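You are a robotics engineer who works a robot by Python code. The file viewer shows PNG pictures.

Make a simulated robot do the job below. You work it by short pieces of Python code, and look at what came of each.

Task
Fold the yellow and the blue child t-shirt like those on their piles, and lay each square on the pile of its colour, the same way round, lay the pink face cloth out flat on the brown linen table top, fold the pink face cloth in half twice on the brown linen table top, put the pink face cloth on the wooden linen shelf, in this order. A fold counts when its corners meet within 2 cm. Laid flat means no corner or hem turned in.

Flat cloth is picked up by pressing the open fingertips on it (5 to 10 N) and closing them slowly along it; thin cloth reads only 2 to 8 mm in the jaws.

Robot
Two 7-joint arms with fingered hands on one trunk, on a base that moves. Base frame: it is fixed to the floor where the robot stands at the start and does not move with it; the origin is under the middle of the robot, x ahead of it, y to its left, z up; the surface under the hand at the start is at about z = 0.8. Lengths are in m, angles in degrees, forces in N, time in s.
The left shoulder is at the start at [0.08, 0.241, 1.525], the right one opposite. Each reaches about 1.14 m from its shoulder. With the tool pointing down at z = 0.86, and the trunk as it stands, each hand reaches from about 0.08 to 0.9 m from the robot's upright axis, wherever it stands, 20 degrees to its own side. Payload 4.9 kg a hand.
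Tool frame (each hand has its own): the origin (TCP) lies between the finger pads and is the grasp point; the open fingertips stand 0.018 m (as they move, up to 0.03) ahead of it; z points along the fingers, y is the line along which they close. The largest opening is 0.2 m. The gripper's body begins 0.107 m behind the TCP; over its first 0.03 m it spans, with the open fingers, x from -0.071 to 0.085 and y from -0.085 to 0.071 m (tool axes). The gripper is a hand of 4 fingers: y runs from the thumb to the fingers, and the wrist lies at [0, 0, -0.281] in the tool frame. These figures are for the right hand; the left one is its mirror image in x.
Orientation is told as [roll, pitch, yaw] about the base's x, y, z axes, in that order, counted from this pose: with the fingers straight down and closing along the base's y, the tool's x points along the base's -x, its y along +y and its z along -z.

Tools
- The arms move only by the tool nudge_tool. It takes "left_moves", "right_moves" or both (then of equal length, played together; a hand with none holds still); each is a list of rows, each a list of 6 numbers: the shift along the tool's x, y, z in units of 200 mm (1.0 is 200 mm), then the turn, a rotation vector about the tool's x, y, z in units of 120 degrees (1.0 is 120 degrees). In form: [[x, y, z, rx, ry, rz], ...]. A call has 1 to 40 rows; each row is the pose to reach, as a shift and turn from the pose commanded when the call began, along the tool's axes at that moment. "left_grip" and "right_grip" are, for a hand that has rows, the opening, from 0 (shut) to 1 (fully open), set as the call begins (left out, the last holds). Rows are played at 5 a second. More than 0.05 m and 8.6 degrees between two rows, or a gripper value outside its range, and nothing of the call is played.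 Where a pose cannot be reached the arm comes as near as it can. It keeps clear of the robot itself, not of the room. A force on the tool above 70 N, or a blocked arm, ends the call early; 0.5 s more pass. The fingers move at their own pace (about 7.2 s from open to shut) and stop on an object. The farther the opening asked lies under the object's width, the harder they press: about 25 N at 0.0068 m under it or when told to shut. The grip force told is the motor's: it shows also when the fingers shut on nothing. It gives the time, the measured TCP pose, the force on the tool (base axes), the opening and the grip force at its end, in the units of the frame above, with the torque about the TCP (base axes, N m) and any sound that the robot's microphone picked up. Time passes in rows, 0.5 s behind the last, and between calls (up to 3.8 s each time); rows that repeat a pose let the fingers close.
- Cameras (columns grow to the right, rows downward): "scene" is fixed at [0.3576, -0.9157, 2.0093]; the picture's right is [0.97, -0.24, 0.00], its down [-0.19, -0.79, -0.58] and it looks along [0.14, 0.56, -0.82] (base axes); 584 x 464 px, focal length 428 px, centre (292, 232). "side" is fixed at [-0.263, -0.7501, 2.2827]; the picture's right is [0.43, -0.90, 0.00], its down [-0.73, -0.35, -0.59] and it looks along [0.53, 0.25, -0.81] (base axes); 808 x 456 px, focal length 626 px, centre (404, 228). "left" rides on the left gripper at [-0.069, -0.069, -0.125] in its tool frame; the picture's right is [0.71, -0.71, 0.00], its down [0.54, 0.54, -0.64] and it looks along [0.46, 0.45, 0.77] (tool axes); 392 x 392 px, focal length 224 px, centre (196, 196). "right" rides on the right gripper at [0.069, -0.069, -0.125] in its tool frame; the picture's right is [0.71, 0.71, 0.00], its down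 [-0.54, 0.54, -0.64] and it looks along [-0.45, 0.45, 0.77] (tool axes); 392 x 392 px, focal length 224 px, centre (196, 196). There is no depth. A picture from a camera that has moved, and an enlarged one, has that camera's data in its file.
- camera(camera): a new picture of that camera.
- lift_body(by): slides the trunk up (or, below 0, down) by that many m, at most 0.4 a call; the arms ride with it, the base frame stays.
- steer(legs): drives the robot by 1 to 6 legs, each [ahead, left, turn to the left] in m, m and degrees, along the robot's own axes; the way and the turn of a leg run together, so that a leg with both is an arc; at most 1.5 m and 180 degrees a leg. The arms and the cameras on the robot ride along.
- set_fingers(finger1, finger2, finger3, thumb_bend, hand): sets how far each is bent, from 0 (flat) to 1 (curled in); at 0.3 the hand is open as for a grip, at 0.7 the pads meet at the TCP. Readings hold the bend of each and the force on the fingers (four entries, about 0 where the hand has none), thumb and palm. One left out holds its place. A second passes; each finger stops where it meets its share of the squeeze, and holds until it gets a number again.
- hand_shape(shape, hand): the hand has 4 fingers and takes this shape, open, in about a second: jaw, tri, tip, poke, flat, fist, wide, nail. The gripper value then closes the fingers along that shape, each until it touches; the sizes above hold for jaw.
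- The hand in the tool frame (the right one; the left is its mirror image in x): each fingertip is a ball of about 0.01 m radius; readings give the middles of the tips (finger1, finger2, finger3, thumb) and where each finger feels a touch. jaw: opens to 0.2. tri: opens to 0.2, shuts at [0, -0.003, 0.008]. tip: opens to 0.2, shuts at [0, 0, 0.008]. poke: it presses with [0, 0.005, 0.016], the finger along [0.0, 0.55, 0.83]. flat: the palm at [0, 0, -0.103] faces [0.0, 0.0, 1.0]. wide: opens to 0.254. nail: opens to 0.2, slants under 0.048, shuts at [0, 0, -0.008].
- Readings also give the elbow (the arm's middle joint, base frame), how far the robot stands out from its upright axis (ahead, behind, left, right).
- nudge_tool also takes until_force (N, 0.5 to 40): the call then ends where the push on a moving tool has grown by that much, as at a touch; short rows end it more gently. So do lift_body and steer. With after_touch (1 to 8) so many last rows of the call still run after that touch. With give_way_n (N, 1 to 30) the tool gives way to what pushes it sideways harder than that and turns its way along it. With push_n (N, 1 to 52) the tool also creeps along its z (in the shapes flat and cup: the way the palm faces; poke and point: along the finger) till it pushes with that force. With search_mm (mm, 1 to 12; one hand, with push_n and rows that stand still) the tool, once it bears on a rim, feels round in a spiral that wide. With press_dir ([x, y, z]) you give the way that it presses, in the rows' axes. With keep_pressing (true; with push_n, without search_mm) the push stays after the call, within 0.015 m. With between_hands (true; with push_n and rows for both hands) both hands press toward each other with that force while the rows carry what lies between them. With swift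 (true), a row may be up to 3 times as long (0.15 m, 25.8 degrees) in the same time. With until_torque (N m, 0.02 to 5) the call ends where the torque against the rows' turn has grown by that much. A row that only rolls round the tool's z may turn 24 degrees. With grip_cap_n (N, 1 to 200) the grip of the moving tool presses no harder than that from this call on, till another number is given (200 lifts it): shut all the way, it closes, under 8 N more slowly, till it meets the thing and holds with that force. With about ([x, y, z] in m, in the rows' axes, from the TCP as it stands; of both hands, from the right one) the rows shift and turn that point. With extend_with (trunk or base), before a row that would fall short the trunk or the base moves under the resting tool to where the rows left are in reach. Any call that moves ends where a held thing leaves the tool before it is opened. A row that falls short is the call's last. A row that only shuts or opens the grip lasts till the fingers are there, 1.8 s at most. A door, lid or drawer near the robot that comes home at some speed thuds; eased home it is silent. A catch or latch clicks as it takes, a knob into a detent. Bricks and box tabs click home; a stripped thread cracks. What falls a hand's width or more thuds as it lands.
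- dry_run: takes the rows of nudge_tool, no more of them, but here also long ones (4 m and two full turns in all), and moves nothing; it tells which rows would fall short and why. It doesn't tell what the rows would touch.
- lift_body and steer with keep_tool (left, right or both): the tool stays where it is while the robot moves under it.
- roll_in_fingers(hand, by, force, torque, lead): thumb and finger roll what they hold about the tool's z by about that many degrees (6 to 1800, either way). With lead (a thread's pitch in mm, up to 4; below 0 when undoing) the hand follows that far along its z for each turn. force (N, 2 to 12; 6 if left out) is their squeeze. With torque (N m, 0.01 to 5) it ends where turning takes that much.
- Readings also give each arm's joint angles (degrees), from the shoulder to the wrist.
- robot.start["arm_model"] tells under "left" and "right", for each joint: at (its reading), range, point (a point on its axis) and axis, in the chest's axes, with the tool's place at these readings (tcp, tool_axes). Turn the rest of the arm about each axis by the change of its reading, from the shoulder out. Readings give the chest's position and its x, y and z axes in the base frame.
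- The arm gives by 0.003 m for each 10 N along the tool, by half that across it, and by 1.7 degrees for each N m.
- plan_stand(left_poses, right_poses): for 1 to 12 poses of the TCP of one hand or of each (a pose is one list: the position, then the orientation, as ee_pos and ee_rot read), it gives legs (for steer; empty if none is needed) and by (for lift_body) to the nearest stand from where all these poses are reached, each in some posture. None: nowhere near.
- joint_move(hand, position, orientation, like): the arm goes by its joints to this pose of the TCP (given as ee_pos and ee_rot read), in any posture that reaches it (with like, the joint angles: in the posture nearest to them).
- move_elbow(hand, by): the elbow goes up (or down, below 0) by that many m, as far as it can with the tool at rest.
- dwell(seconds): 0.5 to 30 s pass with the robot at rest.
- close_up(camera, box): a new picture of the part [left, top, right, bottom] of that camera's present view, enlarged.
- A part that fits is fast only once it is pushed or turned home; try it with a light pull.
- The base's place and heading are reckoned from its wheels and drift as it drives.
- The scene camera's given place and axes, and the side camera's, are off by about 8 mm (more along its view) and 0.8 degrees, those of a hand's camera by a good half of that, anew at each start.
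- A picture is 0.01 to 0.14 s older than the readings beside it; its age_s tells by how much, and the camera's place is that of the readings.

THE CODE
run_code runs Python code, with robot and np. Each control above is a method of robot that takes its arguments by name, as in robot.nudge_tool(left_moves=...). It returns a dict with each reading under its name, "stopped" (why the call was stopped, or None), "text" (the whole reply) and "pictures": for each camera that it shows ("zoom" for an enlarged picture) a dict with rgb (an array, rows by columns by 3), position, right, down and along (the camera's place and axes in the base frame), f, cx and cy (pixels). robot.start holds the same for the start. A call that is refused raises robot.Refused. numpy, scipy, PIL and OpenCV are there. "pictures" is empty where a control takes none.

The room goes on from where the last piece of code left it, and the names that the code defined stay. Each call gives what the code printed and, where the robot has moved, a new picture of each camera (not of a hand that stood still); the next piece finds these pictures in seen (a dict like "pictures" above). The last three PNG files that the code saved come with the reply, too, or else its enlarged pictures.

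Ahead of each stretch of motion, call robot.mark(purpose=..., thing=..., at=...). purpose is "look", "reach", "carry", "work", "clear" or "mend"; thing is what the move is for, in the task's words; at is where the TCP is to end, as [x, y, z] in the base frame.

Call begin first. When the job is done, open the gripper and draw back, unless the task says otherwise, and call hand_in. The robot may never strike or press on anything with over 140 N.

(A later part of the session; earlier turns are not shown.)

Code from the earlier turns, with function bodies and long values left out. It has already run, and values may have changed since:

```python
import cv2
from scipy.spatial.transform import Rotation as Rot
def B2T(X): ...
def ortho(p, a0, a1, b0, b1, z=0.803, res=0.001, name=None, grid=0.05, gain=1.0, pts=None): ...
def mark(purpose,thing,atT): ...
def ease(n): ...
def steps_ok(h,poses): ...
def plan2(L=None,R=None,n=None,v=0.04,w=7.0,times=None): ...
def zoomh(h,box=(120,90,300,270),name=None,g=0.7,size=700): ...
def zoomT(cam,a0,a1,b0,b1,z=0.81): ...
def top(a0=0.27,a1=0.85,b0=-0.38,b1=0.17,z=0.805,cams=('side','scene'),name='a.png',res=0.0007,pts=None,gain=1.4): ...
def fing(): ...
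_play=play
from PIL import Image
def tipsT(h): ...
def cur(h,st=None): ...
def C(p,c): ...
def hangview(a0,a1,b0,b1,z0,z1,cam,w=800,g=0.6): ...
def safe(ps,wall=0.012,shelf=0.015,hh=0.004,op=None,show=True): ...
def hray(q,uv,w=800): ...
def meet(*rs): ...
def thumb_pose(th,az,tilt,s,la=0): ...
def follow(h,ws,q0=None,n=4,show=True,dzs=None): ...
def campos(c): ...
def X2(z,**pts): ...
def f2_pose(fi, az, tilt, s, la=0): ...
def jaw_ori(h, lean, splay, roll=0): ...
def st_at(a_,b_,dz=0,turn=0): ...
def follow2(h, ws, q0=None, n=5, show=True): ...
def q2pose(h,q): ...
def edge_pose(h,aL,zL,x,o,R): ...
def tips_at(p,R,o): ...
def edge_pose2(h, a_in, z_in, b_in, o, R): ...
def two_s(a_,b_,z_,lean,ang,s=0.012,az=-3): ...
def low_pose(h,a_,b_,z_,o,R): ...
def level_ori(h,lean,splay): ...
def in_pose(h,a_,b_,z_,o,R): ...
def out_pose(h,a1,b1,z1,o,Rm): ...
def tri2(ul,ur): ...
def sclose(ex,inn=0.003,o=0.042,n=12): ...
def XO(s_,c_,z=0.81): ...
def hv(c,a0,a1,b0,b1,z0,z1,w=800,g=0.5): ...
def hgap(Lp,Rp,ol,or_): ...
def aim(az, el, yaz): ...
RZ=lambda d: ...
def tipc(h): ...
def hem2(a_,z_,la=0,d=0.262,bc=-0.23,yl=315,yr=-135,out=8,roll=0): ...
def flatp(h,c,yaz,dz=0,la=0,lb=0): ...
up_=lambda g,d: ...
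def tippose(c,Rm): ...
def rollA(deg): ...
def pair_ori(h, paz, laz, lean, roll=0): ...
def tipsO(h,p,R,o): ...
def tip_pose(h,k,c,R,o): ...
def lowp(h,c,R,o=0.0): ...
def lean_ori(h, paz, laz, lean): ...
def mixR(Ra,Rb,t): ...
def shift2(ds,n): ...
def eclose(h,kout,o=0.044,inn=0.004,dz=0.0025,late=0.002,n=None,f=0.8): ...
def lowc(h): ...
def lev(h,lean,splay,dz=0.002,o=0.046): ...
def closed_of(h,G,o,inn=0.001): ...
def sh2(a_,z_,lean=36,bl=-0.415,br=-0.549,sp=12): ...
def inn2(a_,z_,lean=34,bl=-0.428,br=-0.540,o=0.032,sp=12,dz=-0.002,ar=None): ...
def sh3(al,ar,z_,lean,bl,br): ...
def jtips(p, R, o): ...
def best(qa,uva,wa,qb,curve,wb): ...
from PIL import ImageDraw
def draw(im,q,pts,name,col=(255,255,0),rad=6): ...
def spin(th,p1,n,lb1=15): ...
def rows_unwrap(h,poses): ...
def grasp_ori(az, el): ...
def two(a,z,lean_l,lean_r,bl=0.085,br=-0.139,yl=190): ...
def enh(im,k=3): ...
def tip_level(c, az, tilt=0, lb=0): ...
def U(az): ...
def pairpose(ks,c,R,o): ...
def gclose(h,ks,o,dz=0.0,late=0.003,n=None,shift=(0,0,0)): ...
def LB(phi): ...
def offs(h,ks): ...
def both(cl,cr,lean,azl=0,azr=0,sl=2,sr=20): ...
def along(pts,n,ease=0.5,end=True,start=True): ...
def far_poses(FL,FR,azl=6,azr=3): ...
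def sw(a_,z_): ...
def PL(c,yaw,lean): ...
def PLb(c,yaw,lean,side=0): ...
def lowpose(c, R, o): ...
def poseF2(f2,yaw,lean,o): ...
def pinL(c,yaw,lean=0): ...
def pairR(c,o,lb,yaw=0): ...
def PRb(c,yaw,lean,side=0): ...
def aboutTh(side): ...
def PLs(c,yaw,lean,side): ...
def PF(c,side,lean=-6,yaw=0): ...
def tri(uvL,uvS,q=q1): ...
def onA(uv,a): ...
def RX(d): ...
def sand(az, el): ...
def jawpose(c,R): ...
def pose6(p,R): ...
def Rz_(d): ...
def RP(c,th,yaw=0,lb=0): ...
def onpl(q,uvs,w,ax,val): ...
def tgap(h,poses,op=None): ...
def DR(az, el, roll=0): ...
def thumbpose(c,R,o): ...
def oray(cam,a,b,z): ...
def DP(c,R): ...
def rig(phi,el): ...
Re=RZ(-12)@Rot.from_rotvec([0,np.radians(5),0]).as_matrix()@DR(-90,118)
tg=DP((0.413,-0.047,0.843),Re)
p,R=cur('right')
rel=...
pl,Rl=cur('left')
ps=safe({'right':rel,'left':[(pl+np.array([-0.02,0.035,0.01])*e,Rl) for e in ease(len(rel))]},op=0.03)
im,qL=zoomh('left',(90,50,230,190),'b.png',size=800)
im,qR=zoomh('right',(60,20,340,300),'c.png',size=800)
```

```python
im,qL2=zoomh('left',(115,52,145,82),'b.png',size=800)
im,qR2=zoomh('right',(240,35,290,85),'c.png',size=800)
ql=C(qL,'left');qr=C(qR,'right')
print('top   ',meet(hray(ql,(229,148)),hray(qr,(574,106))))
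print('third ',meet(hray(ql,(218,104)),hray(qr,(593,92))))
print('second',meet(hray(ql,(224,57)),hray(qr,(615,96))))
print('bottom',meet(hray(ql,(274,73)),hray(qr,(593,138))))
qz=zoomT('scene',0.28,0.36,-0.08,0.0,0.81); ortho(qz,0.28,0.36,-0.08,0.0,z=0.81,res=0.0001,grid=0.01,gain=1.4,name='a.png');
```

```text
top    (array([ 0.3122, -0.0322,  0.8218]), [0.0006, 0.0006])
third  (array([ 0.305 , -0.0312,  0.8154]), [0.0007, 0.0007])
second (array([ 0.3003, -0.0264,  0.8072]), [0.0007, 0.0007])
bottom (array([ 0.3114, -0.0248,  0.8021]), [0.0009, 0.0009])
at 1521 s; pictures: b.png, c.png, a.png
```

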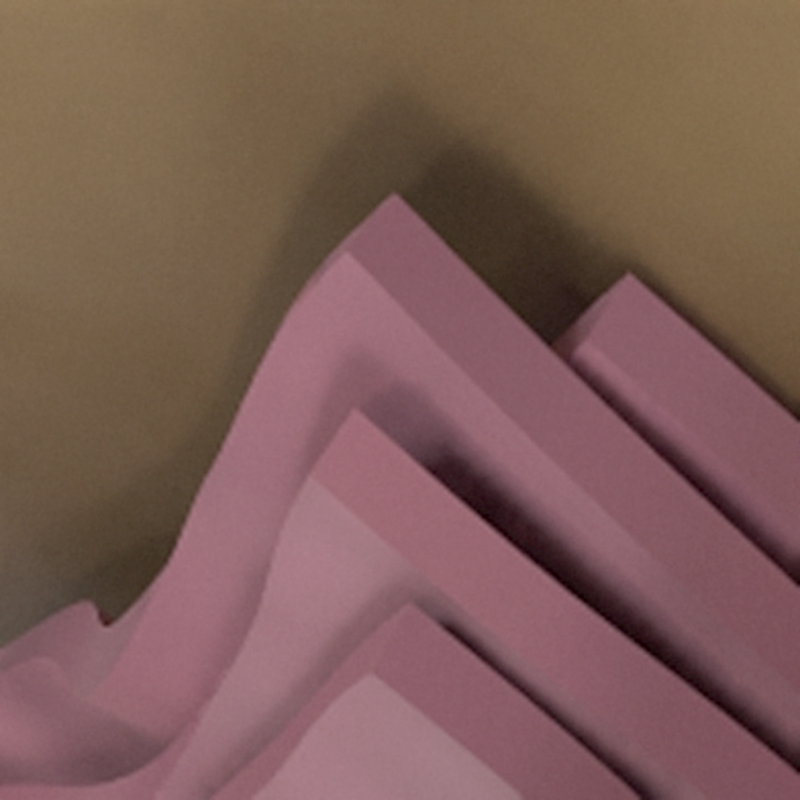

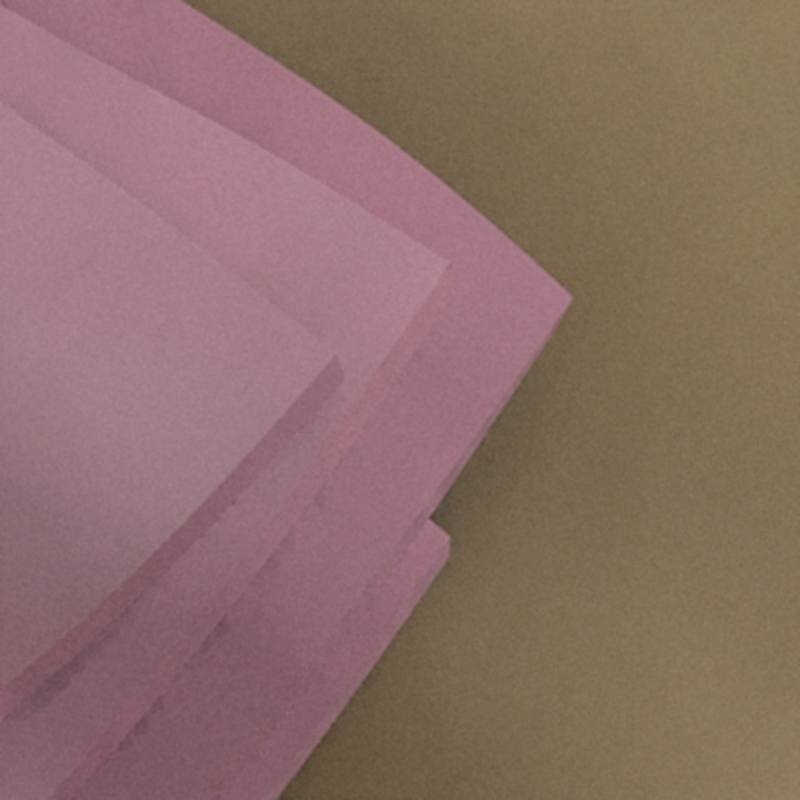

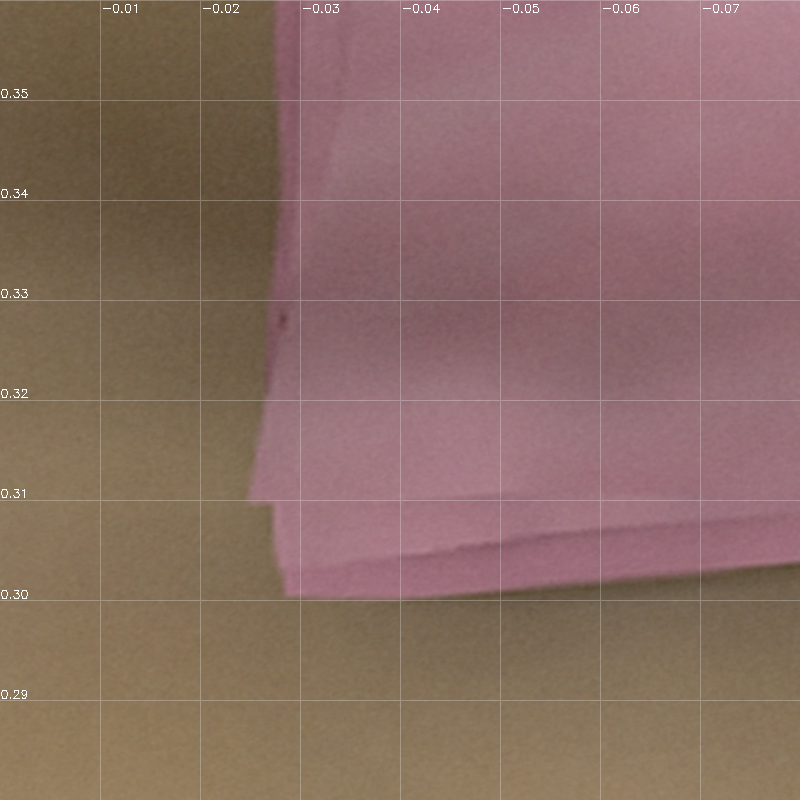

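```python
ql2=C(qL2,'left');qr2=C(qR2,'right')
P4=[]
for nm,l_,r_ in(('top',(372,675),(335,356)),('third',(312,478),(445,260)),('second',(348,252),(571,296)),('bottom',(575,345),(449,538))):
    X=meet(hray(ql2,l_),hray(qr2,r_)); print(nm,X); P4.append(X[0])
P4=np.array(P4); D=P4[:,None]-P4[None]; print(np.linalg.norm(D[...,:2],axis=-1).round(4)); print(np.linalg.norm(D,axis=-1).round(4))
print('lower nose',meet(hray(ql,(612,430)),oray('scene',0.436,-0.022,0.815)))
print('upper nose',meet(hray(ql,(505,512)),oray('scene',0.429,-0.023,0.815)))
qz=zoomT('scene',0.38,0.46,-0.08,0.0,0.815); ortho(qz,0.38,0.46,-0.08,0.0,z=0.815,res=0.0001,grid=0.01,gain=1.4,name='a.png')
im,qR3=zoomh('right',(150,120,220,190),'c.png',size=800)
```

```text
top (array([ 0.3124, -0.0316,  0.8246]), [0.001, 0.001])
third (array([ 0.3048, -0.031 ,  0.8188]), [0.0009, 0.0009])
second (array([ 0.3004, -0.0258,  0.8101]), [0.001, 0.001])
bottom (array([ 0.3117, -0.0238,  0.8062]), [0.0013, 0.0013])
[[0.     0.0076 0.0133 0.0078]
 [0.0076 0.     0.0068 0.01  ]
 [0.0133 0.0068 0.     0.0115]
 [0.0078 0.01   0.0115 0.    ]]
[[0.     0.0096 0.0197 0.02  ]
 [0.0096 0.     0.011  0.0161]
 [0.0197 0.011  0.     0.0121]
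 [0.02   0.0161 0.0121 0.    ]]
lower nose (array([ 0.4358, -0.0213,  0.8139]), [0.0001, 0.0001])
upper nose (array([ 0.4309, -0.0452,  0.8474]), [0.0012, 0.0012])
at 1521 s; pictures: a.png, c.png
```

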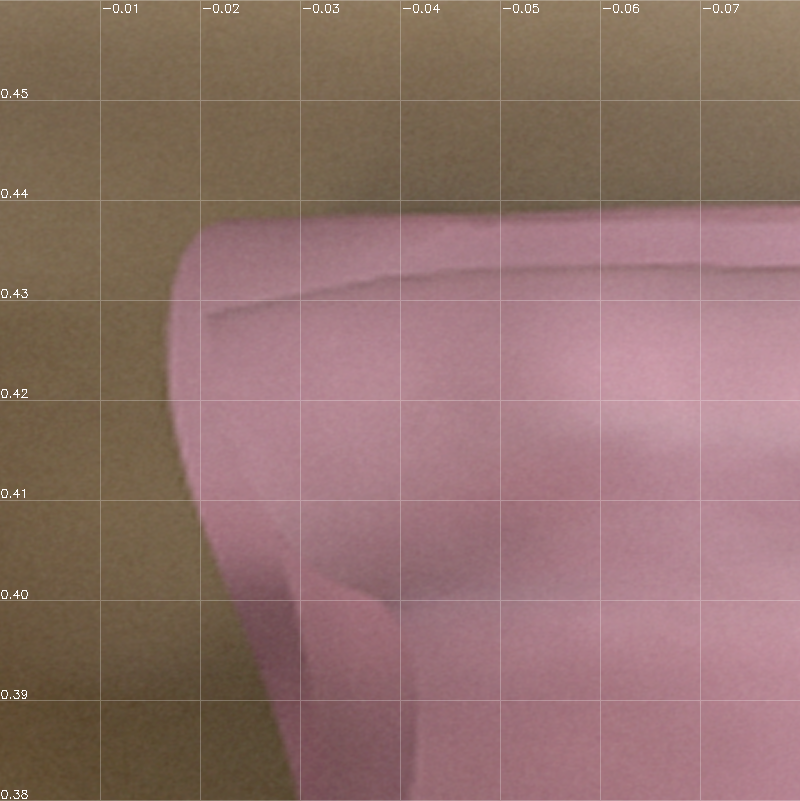

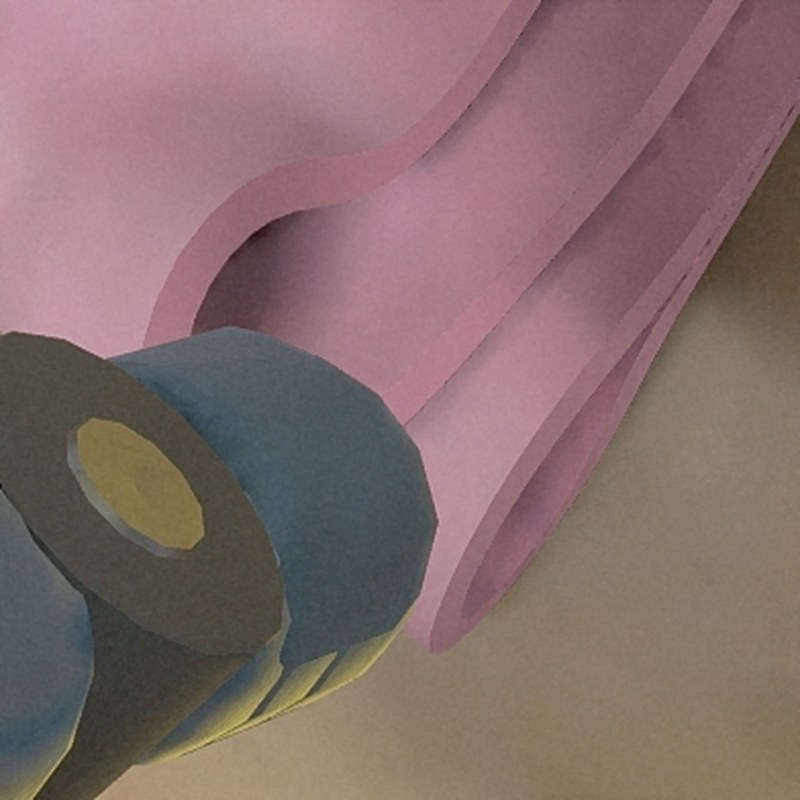

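```python
qz=zoomT('scene',0.38,0.46,-0.08,0.0,0.815)
im=ortho(qz,0.38,0.46,-0.08,0.0,z=0.815,res=0.0001,grid=0,gain=1.0).astype(float)
g=cv2.GaussianBlur(im,(0,0),2.5); g=np.clip((g-g.mean((0,1)))*3.5+128,0,255).astype(np.uint8)
osc=B2T(qz['position'])
def toScene(X,z=0.815): X=np.array(X); d=X-osc; Y=osc+d*((z-osc[2])/d[...,2:3]); return Y
I=Image.fromarray(g); d=ImageDraw.Draw(I)
up=[(527,470),(520,500),(495,517),(460,508),(441,475),(445,440),(455,405),(440,380)]
lo=[(590,372),(615,390),(621,412),(605,440),(575,444),(540,425)]
for pts_,bs,col in((up,(-0.03,-0.04,-0.05),((255,255,0),(0,255,0),(0,0,255))),(lo,(-0.02,),((255,0,0),))):
    for b_,c_ in zip(bs,col):
        X=onpl(ql,pts_,800,1,b_); Y=toScene(X); print(b_,X[:, [0,2]].round(3).tolist())
        d.line([((0-y[1])/0.0001,(0.46-y[0])/0.0001) for y in Y],fill=c_,width=1)
I.save('a.png')
```

```text
-0.03 [[0.423, 0.837], [0.426, 0.846], [0.422, 0.854], [0.411, 0.859], [0.402, 0.855], [0.397, 0.846], [0.394, 0.836], [0.387, 0.833]]
-0.04 [[0.427, 0.834], [0.43, 0.843], [0.426, 0.852], [0.415, 0.856], [0.405, 0.852], [0.4, 0.843], [0.397, 0.833], [0.39, 0.83]]
-0.05 [[0.43, 0.831], [0.434, 0.84], [0.43, 0.849], [0.418, 0.854], [0.408, 0.85], [0.403, 0.84], [0.4, 0.83], [0.392, 0.827]]
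-0.02 [[0.42, 0.806], [0.429, 0.805], [0.434, 0.808], [0.435, 0.818], [0.427, 0.825], [0.415, 0.828]]
at 1521 s; pictures: a.png
```

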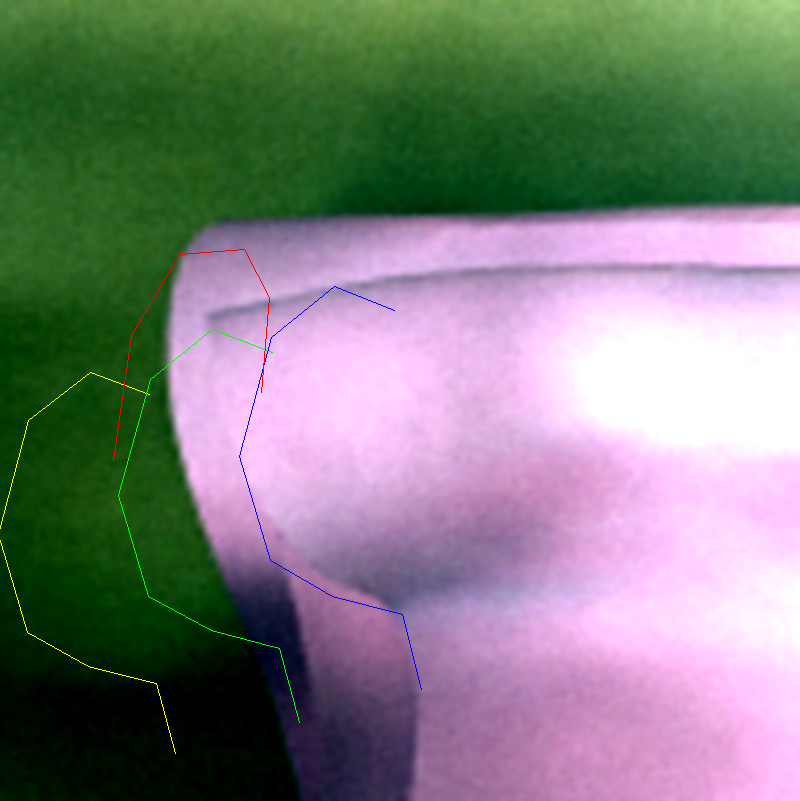

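```python
RL=DR(90,50)
pl,Rl=cur('left'); pr,Rr=cur('right')
preL=thumbpose((0.417,0.0,0.852),RL,0.036)
hovR=(np.array([0.36,-0.27,0.935]),DR(-90,90))
ps=plan2(L=[(pl*0.75+preL[0]*0.25,mixR(Rl,RL,0.5)),preL],R=[(np.array([0.395,-0.12,0.935]),mixR(Rr,hovR[1],0.5)),hovR],n=14)
safe(ps); print([tgap(h,ps[h]).min() for h in ps])
mark('reach','pink face cloth',preL[0]); _play(ps,rg_=0.25)
qs=top(0.24,0.52,-0.26,0.06,z=0.815,res=0.0004)
im,qL=zoomh('left',(100,60,300,260),'b.png',size=800)
im,qR=zoomh('right',(60,60,340,340),'c.png',size=800); print(tipsT('left'))
```

```text
left 14 rows; wall gap 0.300 shelf gap 0.229 zmin 0.838
right 14 rows; wall gap 0.306 shelf gap 0.173 zmin 0.874
hand-hand gap 0.049
[np.float64(0.038), np.float64(0.074)]
t 1524.9 stopped None {}
  left [ 0.4166 -0.0161  0.8757] z [-0.   -0.65 -0.76] y [ 0.   -0.76  0.65] F [ 0.1 -1.2 -2.8] w 0.0358 gf 0.0 q [ 56  58 -96 100  87 -62 -51] el [0.1  0.42 1.12]
  right [ 0.36   -0.2709  0.9353] z [-0. -0. -1.] y [-0.  1.  0.] F [-1.8 -0.6 -1.1] w 0.0514 gf 0.2 q [  49   84 -105  117   78  -79  -20] el [ 0.17 -0.65  1.3 ]
[[ 0.27093993 -0.00786038  0.88595749]
 [ 0.41664815 -0.04208482  0.88714592]
 [ 0.56263821 -0.00775496  0.88486476]
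 [ 0.41676208 -0.00049882  0.85160917]]
at 1525 s; pictures: scene, right, left, side, a.png, b.png, c.png
```

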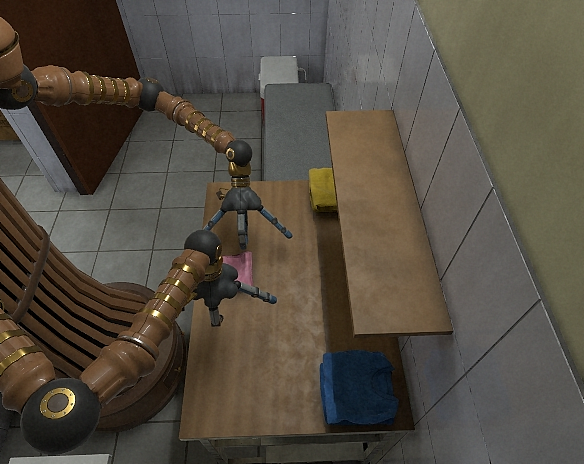

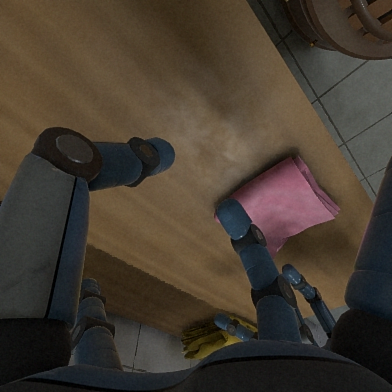

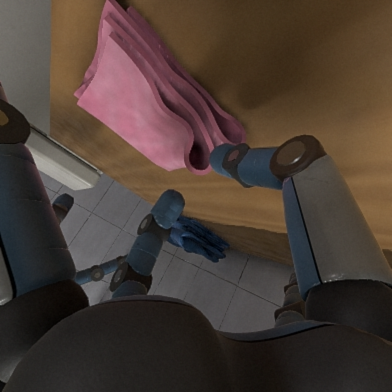

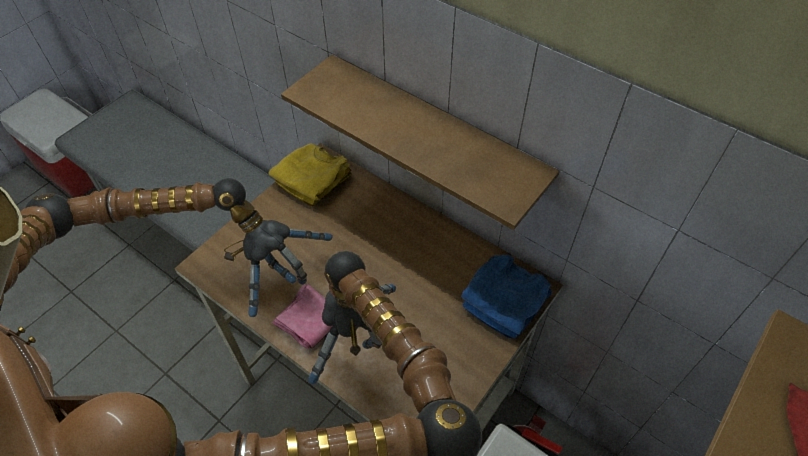

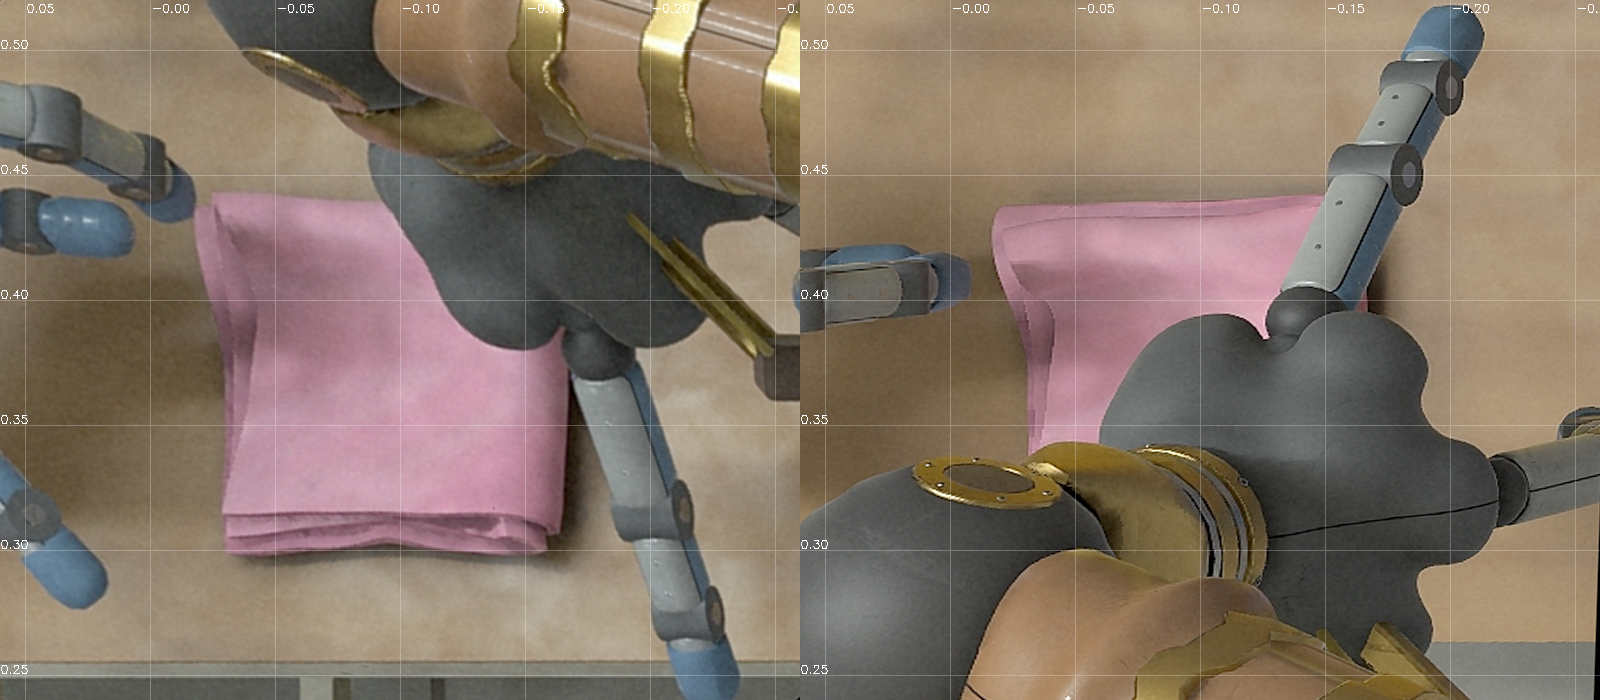

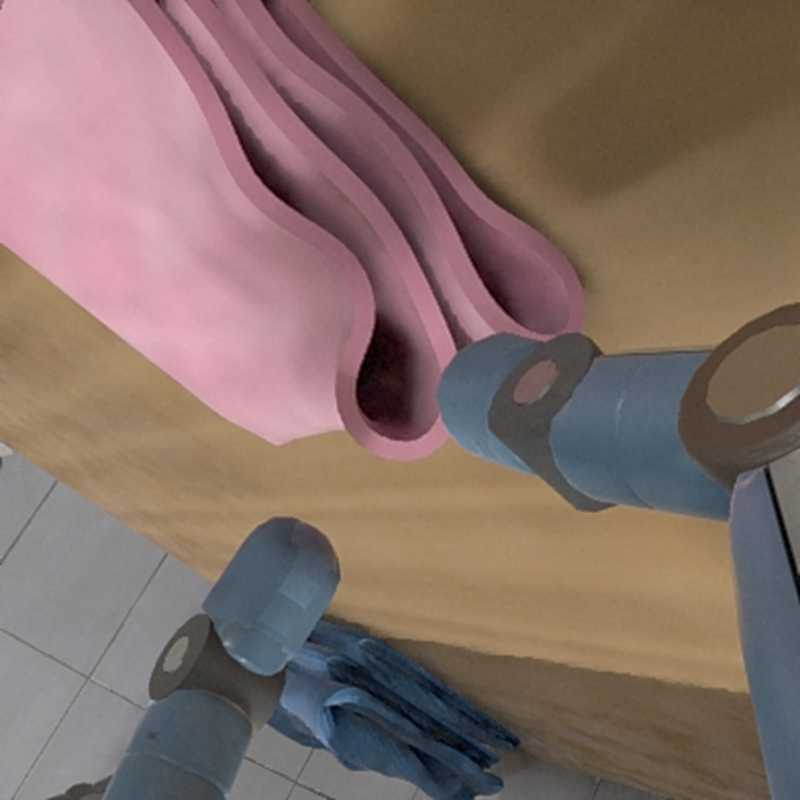

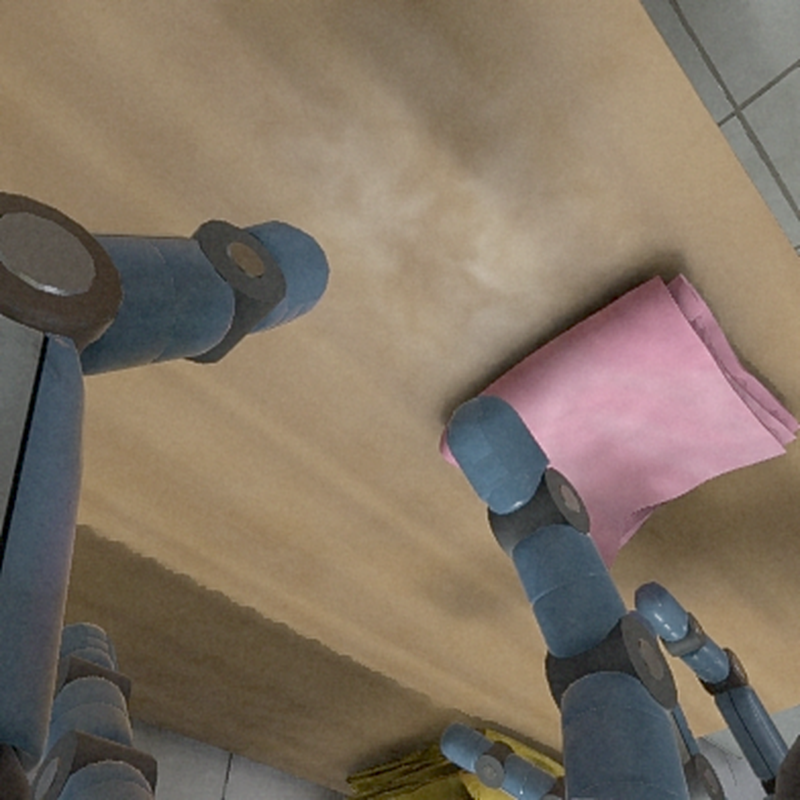

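```python
ql3=C(qL,'left'); print(B2T(ql3['position']).round(3),B2T(ql['position']).round(3))
print('upper centre',meet(hray(ql,(485,465)),hray(ql3,(397,400))))
print('lower centre',meet(hray(ql,(572,398)),hray(ql3,(528,288))))
print('upper tip',meet(hray(ql,(490,517)),hray(ql3,(400,460))))
for b_ in(-0.038,-0.045): print(b_,onpl(ql3,[(397,400),(358,395),(436,400),(398,440),(390,320)],800,1,b_))
print(onpl(ql3,[(528,288),(583,295)],800,1,-0.021))
```

```text
[0.343 0.122 0.928] [0.288 0.324 0.948]
upper centre (array([ 0.4173, -0.0456,  0.84  ]), [0.0009, 0.0009])
lower centre (array([ 0.4176, -0.0156,  0.817 ]), [0.0, 0.0])
upper tip (array([ 0.426 , -0.0448,  0.8515]), [0.0002, 0.0002])
-0.038 [[ 0.4148 -0.038   0.8442]
 [ 0.4065 -0.038   0.8494]
 [ 0.4229 -0.038   0.8378]
 [ 0.4197 -0.038   0.8513]
 [ 0.4041 -0.038   0.831 ]]
-0.045 [[ 0.4179 -0.045   0.8405]
 [ 0.4093 -0.045   0.8459]
 [ 0.4264 -0.045   0.8339]
 [ 0.423  -0.045   0.8479]
 [ 0.4067 -0.045   0.8267]]
[[ 0.4206 -0.021   0.8126]
 [ 0.4336 -0.021   0.8031]]
at 1525 s; pictures: none, as the robot has not moved
```

```python
w1=thumbpose((0.4172,-0.028,0.843),RL,0.036); w2=thumbpose((0.4175,-0.052,0.841),RL,0.036)
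ps=safe(plan2(L=[w1,w2],n=8))
mark('reach','pink face cloth',w2[0]); _play(ps)
qs=top(0.24,0.52,-0.26,0.06,z=0.815,res=0.0004)
im,qL=zoomh('left',(130,70,310,250),'b.png',size=800); print(tipsT('left'))
```

```text
left 8 rows; wall gap 0.299 shelf gap 0.229 zmin 0.827
hand-hand gap 0.090
t 1526.8 stopped None {}
  left [ 0.4174 -0.0684  0.8649] z [ 0.   -0.64 -0.77] y [-0.   -0.77  0.64] F [-0.3  2.  -1. ] w 0.0358 gf 0.0 q [ 50  57 -96  99  83 -60 -47] el [0.12 0.39 1.11]
  right [ 0.36   -0.271   0.9353] z [-0. -0. -1.] y [-0.  1.  0.] F [-1.8 -0.7 -1.1] w 0.0514 gf 0.1 q [  49   84 -105  117   78  -79  -20] el [ 0.17 -0.65  1.3 ]
[[ 0.27167941 -0.05996551  0.87422667]
 [ 0.41731642 -0.09446274  0.87607381]
 [ 0.56337794 -0.06037375  0.87517147]
 [ 0.41775091 -0.05250759  0.84097614]]
at 1527 s; pictures: scene, left, side, a.png, b.png
```

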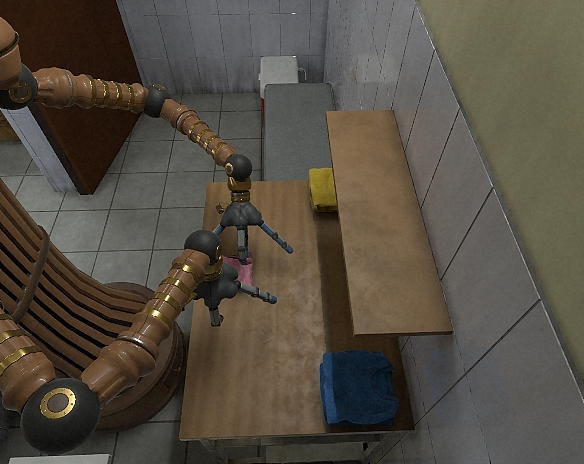

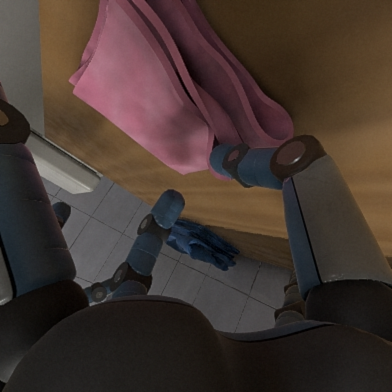

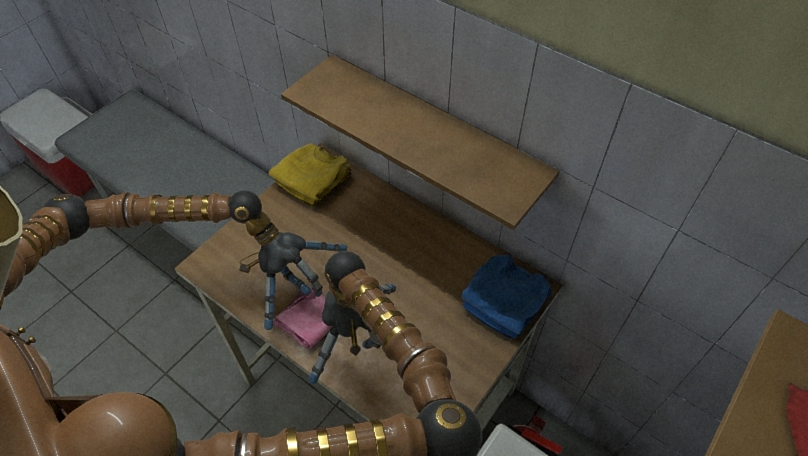

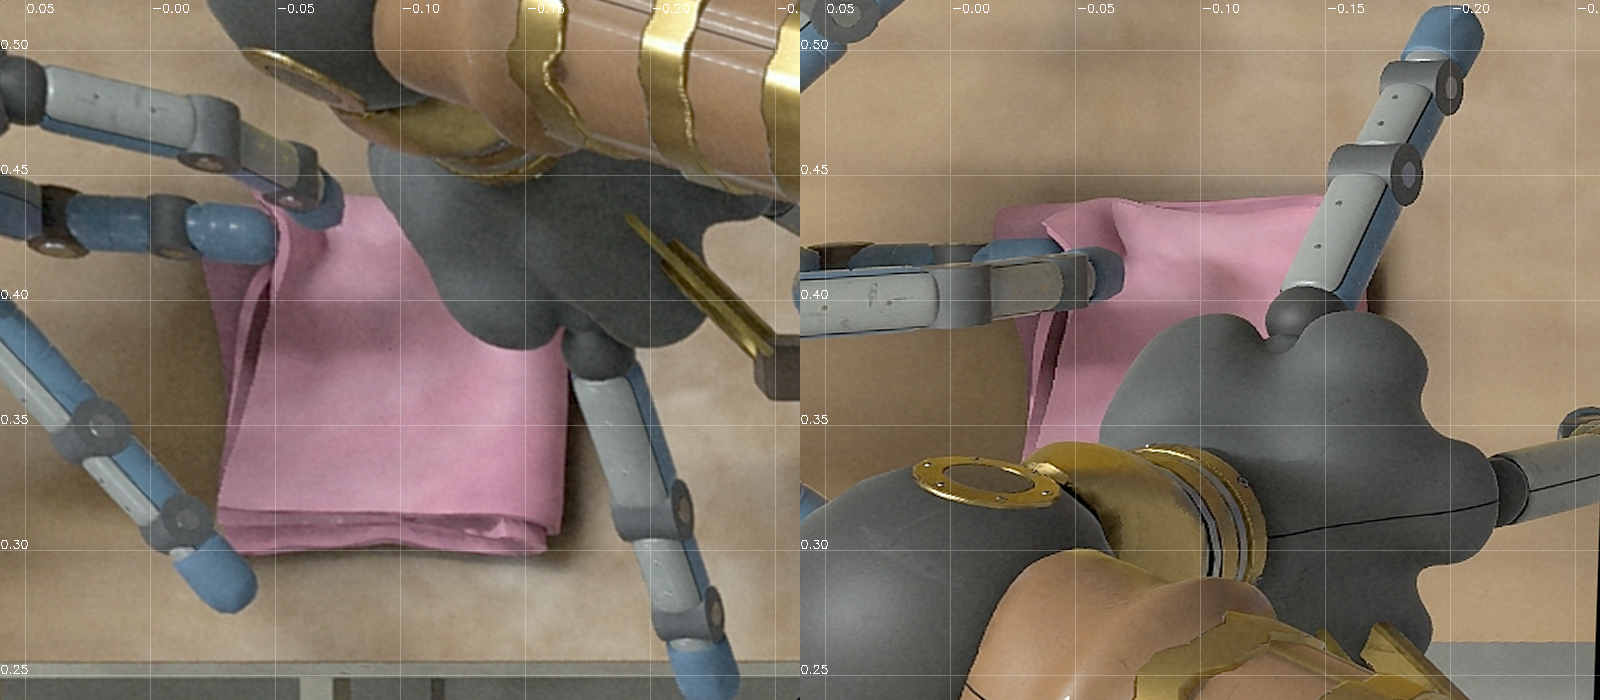

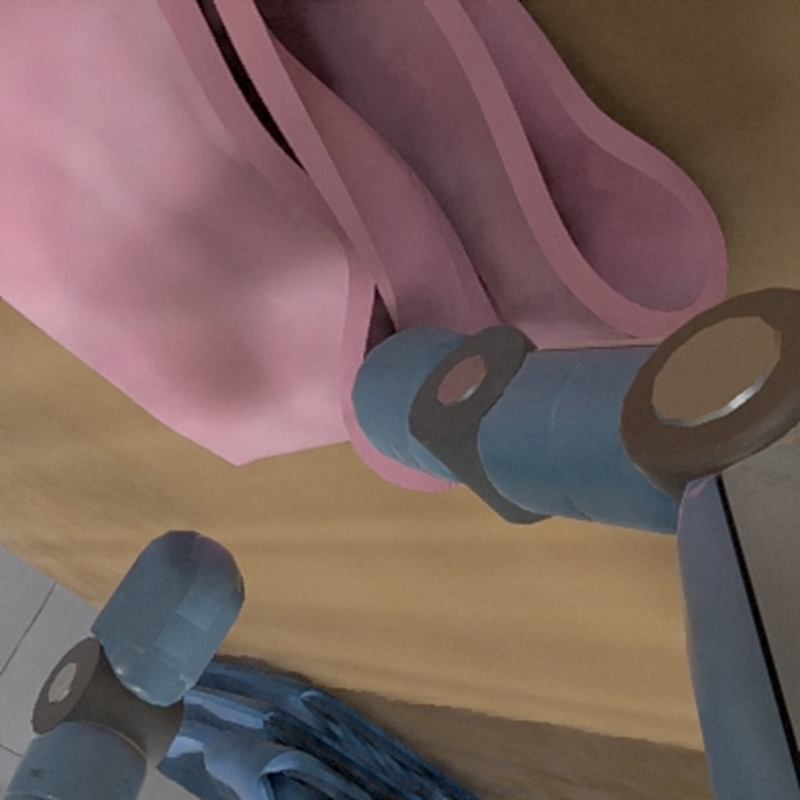

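```python
imA,qA=hangview(0.38,0.45,-0.11,-0.01,0.81,0.88,'side',w=800,g=0.7); imB,qB=hangview(0.38,0.45,-0.11,-0.01,0.81,0.88,'scene',w=800,g=0.7)
Image.fromarray(imA).save('a.png'); Image.fromarray(imB).save('b.png')
im,qR=zoomh('right',(220,220,320,320),'c.png',size=800)
```

```text
at 1527 s; pictures: a.png, b.png, c.png
```

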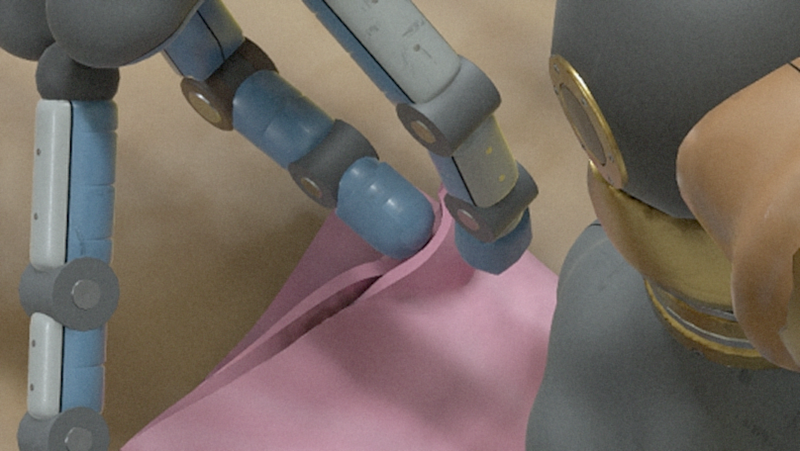

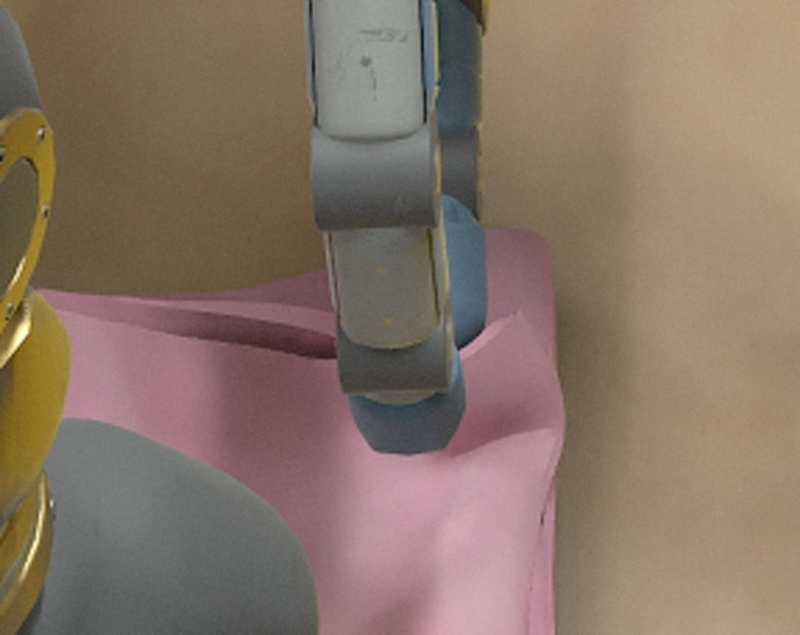

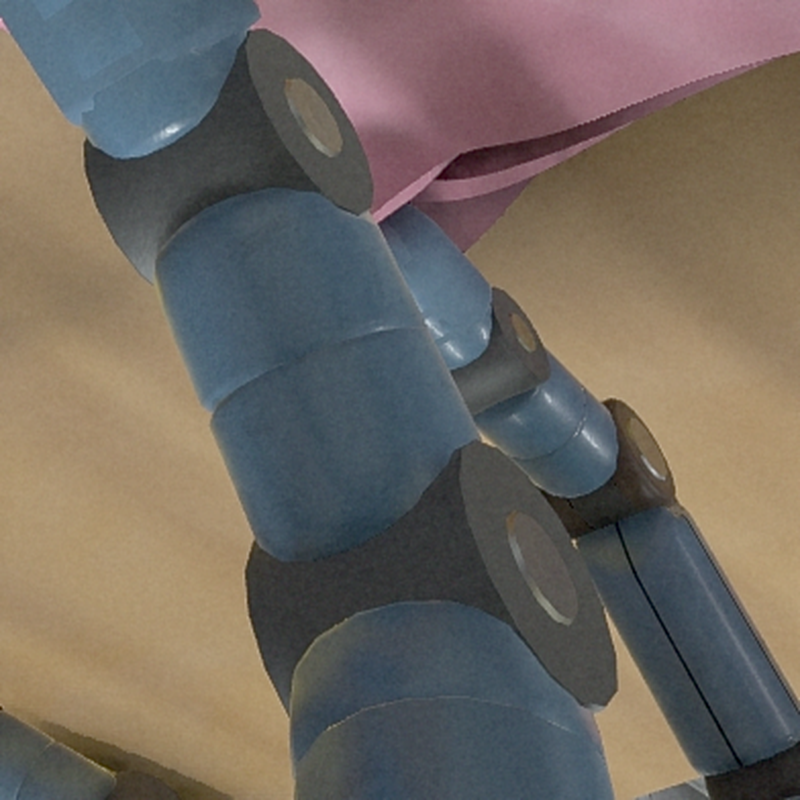

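```python
th0=tipsT('left')[3]
rows=[]
for i in range(1,10):
    o=max(0.0,0.036-0.028*(0.2*i+0.15)); el=50+18*min(1,i/4)
    rows.append(thumbpose(th0+np.array([0,0.001,-0.001])*min(1,i/4),DR(90,el),o))
ps=safe({'left':rows}); print(steps_ok('left',rows))
_play(ps,lg=0.0,grip_cap_n=8); fing(); print(tipsT('left'))
imA,qA=hangview(0.38,0.45,-0.11,-0.01,0.81,0.88,'side',w=800,g=0.7); imB,qB=hangview(0.38,0.45,-0.11,-0.01,0.81,0.88,'scene',w=800,g=0.7)
Image.fromarray(imA).save('a.png'); Image.fromarray(imB).save('b.png')
im,qL=zoomh('left',(120,70,300,250),'c.png',size=800)
```

```text
left 9 rows; wall gap 0.299 shelf gap 0.222 zmin 0.823
hand-hand gap 0.086
(np.float64(0.004703280300684807), np.float64(4.500000000000007))
t 1529.1 stopped None {}
  left [ 0.4171 -0.0579  0.8512] z [ 0.01 -0.38 -0.93] y [-0.   -0.93  0.38] F [-1.4 -0.5 -2.4] w 0.0 gf 8.1 q [ 42  64 -99 100  74 -66 -31] el [0.18 0.37 1.16]
  right [ 0.36   -0.2711  0.9347] z [-0. -0. -1.] y [-0.  1.  0.] F [-2.1 -0.7 -0.8] w 0.0514 gf 0.1 q [  49   84 -105  117   77  -79  -20] el [ 0.17 -0.65  1.3 ]
  left ff [0.0, 0.0, 0.0, 0.1, 0.0, 0.1] tips [[-136, 0, -5], [0, 8, 12], [136, 0, -5], [0, -4, 9]]
  right ff [0.0, 0.0, 0.0, 0.0, 0.0, 0.0] tips [[146, 0, -13], [0, 35, 8], [-147, -1, -14], [0, -35, 8]]
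[[ 0.28079279 -0.05659001  0.85491621]
 [ 0.41738056 -0.06971383  0.84292471]
 [ 0.55338529 -0.05598117  0.85693706]
 [ 0.41716662 -0.0573543   0.84146654]]
at 1529 s; pictures: scene, left, side, a.png, b.png, c.png
```

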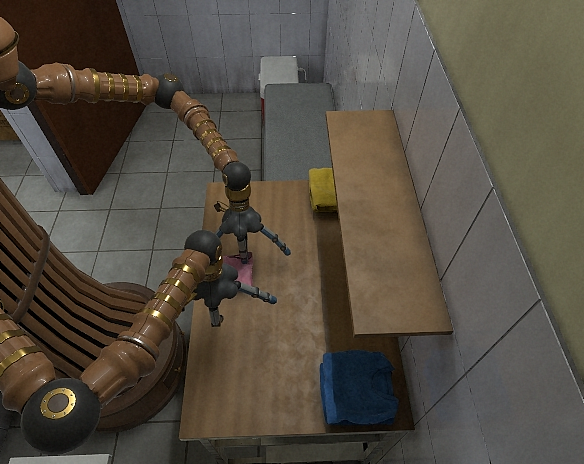

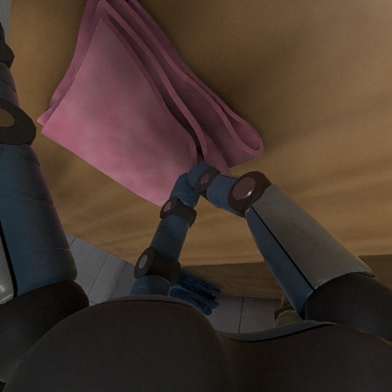

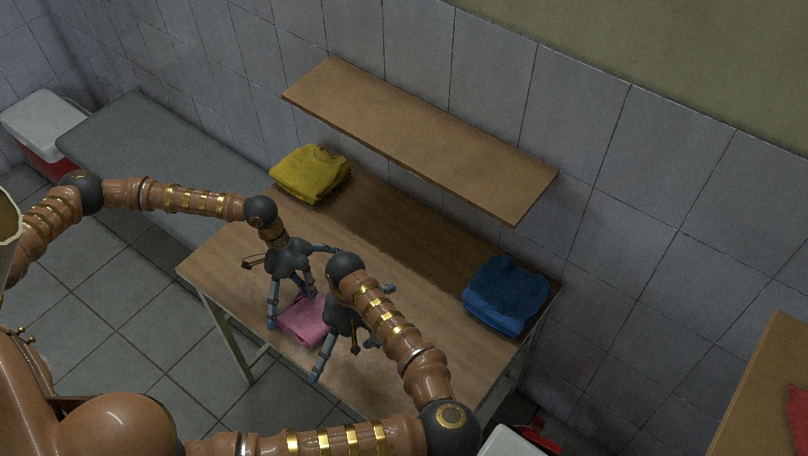

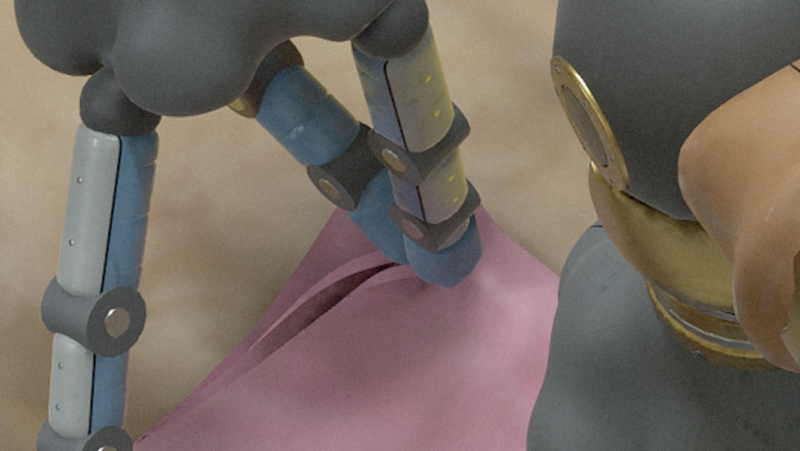

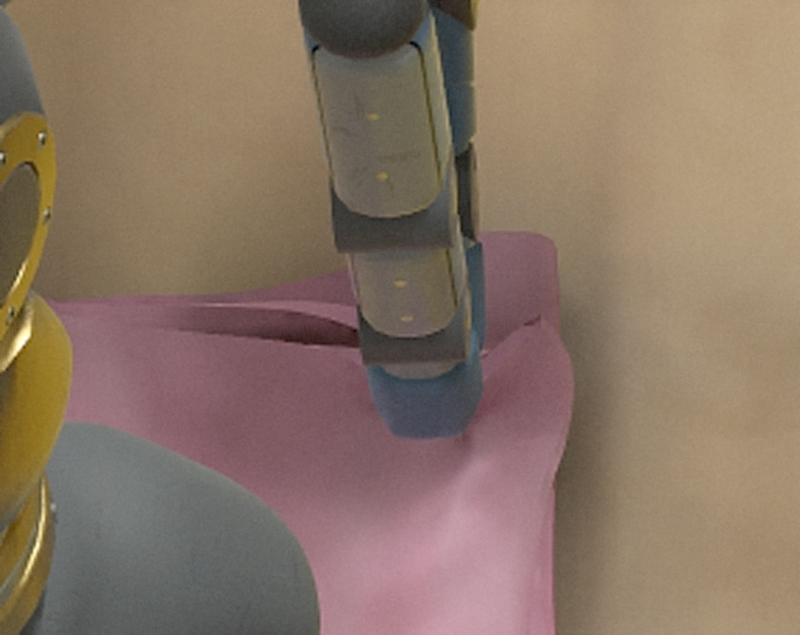

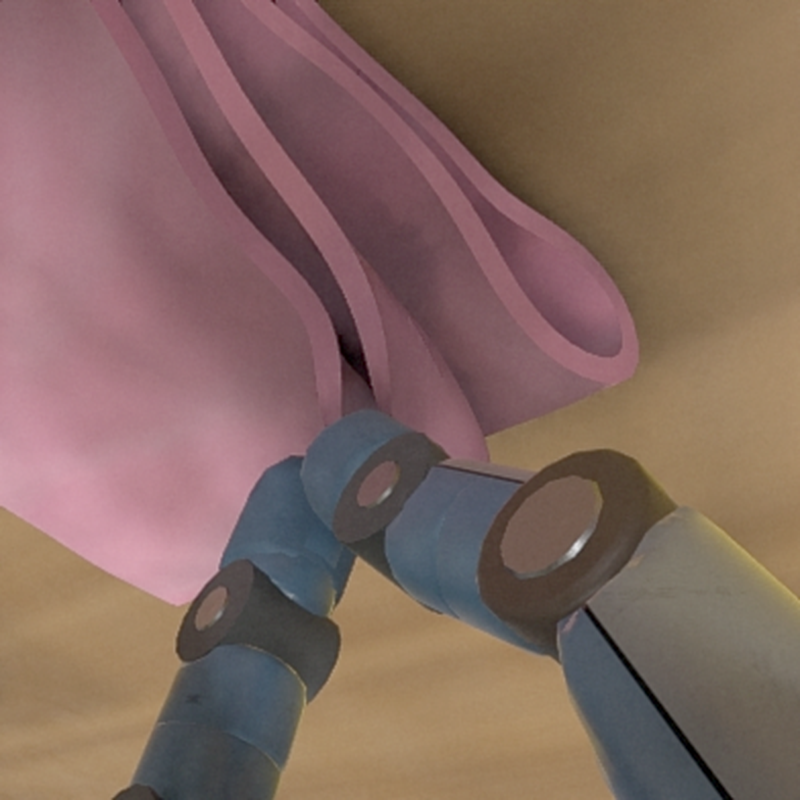

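```python
p,R=cur('left'); ps={'left':[(p+np.array([0.0,0.028,0.002])*e,R) for e in ease(7)]}
mark('work','pink face cloth',ps['left'][-1][0]); _play(ps,check=False)
imA,qA=hangview(0.38,0.45,-0.11,-0.01,0.81,0.88,'side',w=800,g=0.7); imB,qB=hangview(0.38,0.45,-0.11,-0.01,0.81,0.88,'scene',w=800,g=0.7)
Image.fromarray(imA).save('a.png'); Image.fromarray(imB).save('b.png')
im,qL=zoomh('left',(120,70,300,250),'c.png',size=800); fing()
```

```text
t 1530.9 stopped None {}
  left [ 0.4179 -0.0298  0.8525] z [ 0.01 -0.38 -0.93] y [-0.   -0.93  0.38] F [-1.  -0.3 -0.4] w 0.0 gf 8.1 q [  45   65 -100  101   75  -66  -34] el [0.17 0.39 1.16]
  right [ 0.3601 -0.271   0.9347] z [-0. -0. -1.] y [-0.  1.  0.] F [-2.1 -0.7 -0.8] w 0.0514 gf 0.0 q [  49   84 -105  117   78  -79  -20] el [ 0.17 -0.65  1.3 ]
  left ff [0.0, 0.1, 0.0, 0.0, 0.1, 0.0] tips [[-116, 0, 6], [0, 8, 12], [116, 0, 6], [0, -4, 9]]
  right ff [0.0, 0.0, 0.1, 0.0, 0.1, 0.1] tips [[146, 0, -13], [0, 35, 8], [-147, -1, -14], [0, -35, 8]]
at 1532 s; pictures: scene, left, side, a.png, b.png, c.png
```

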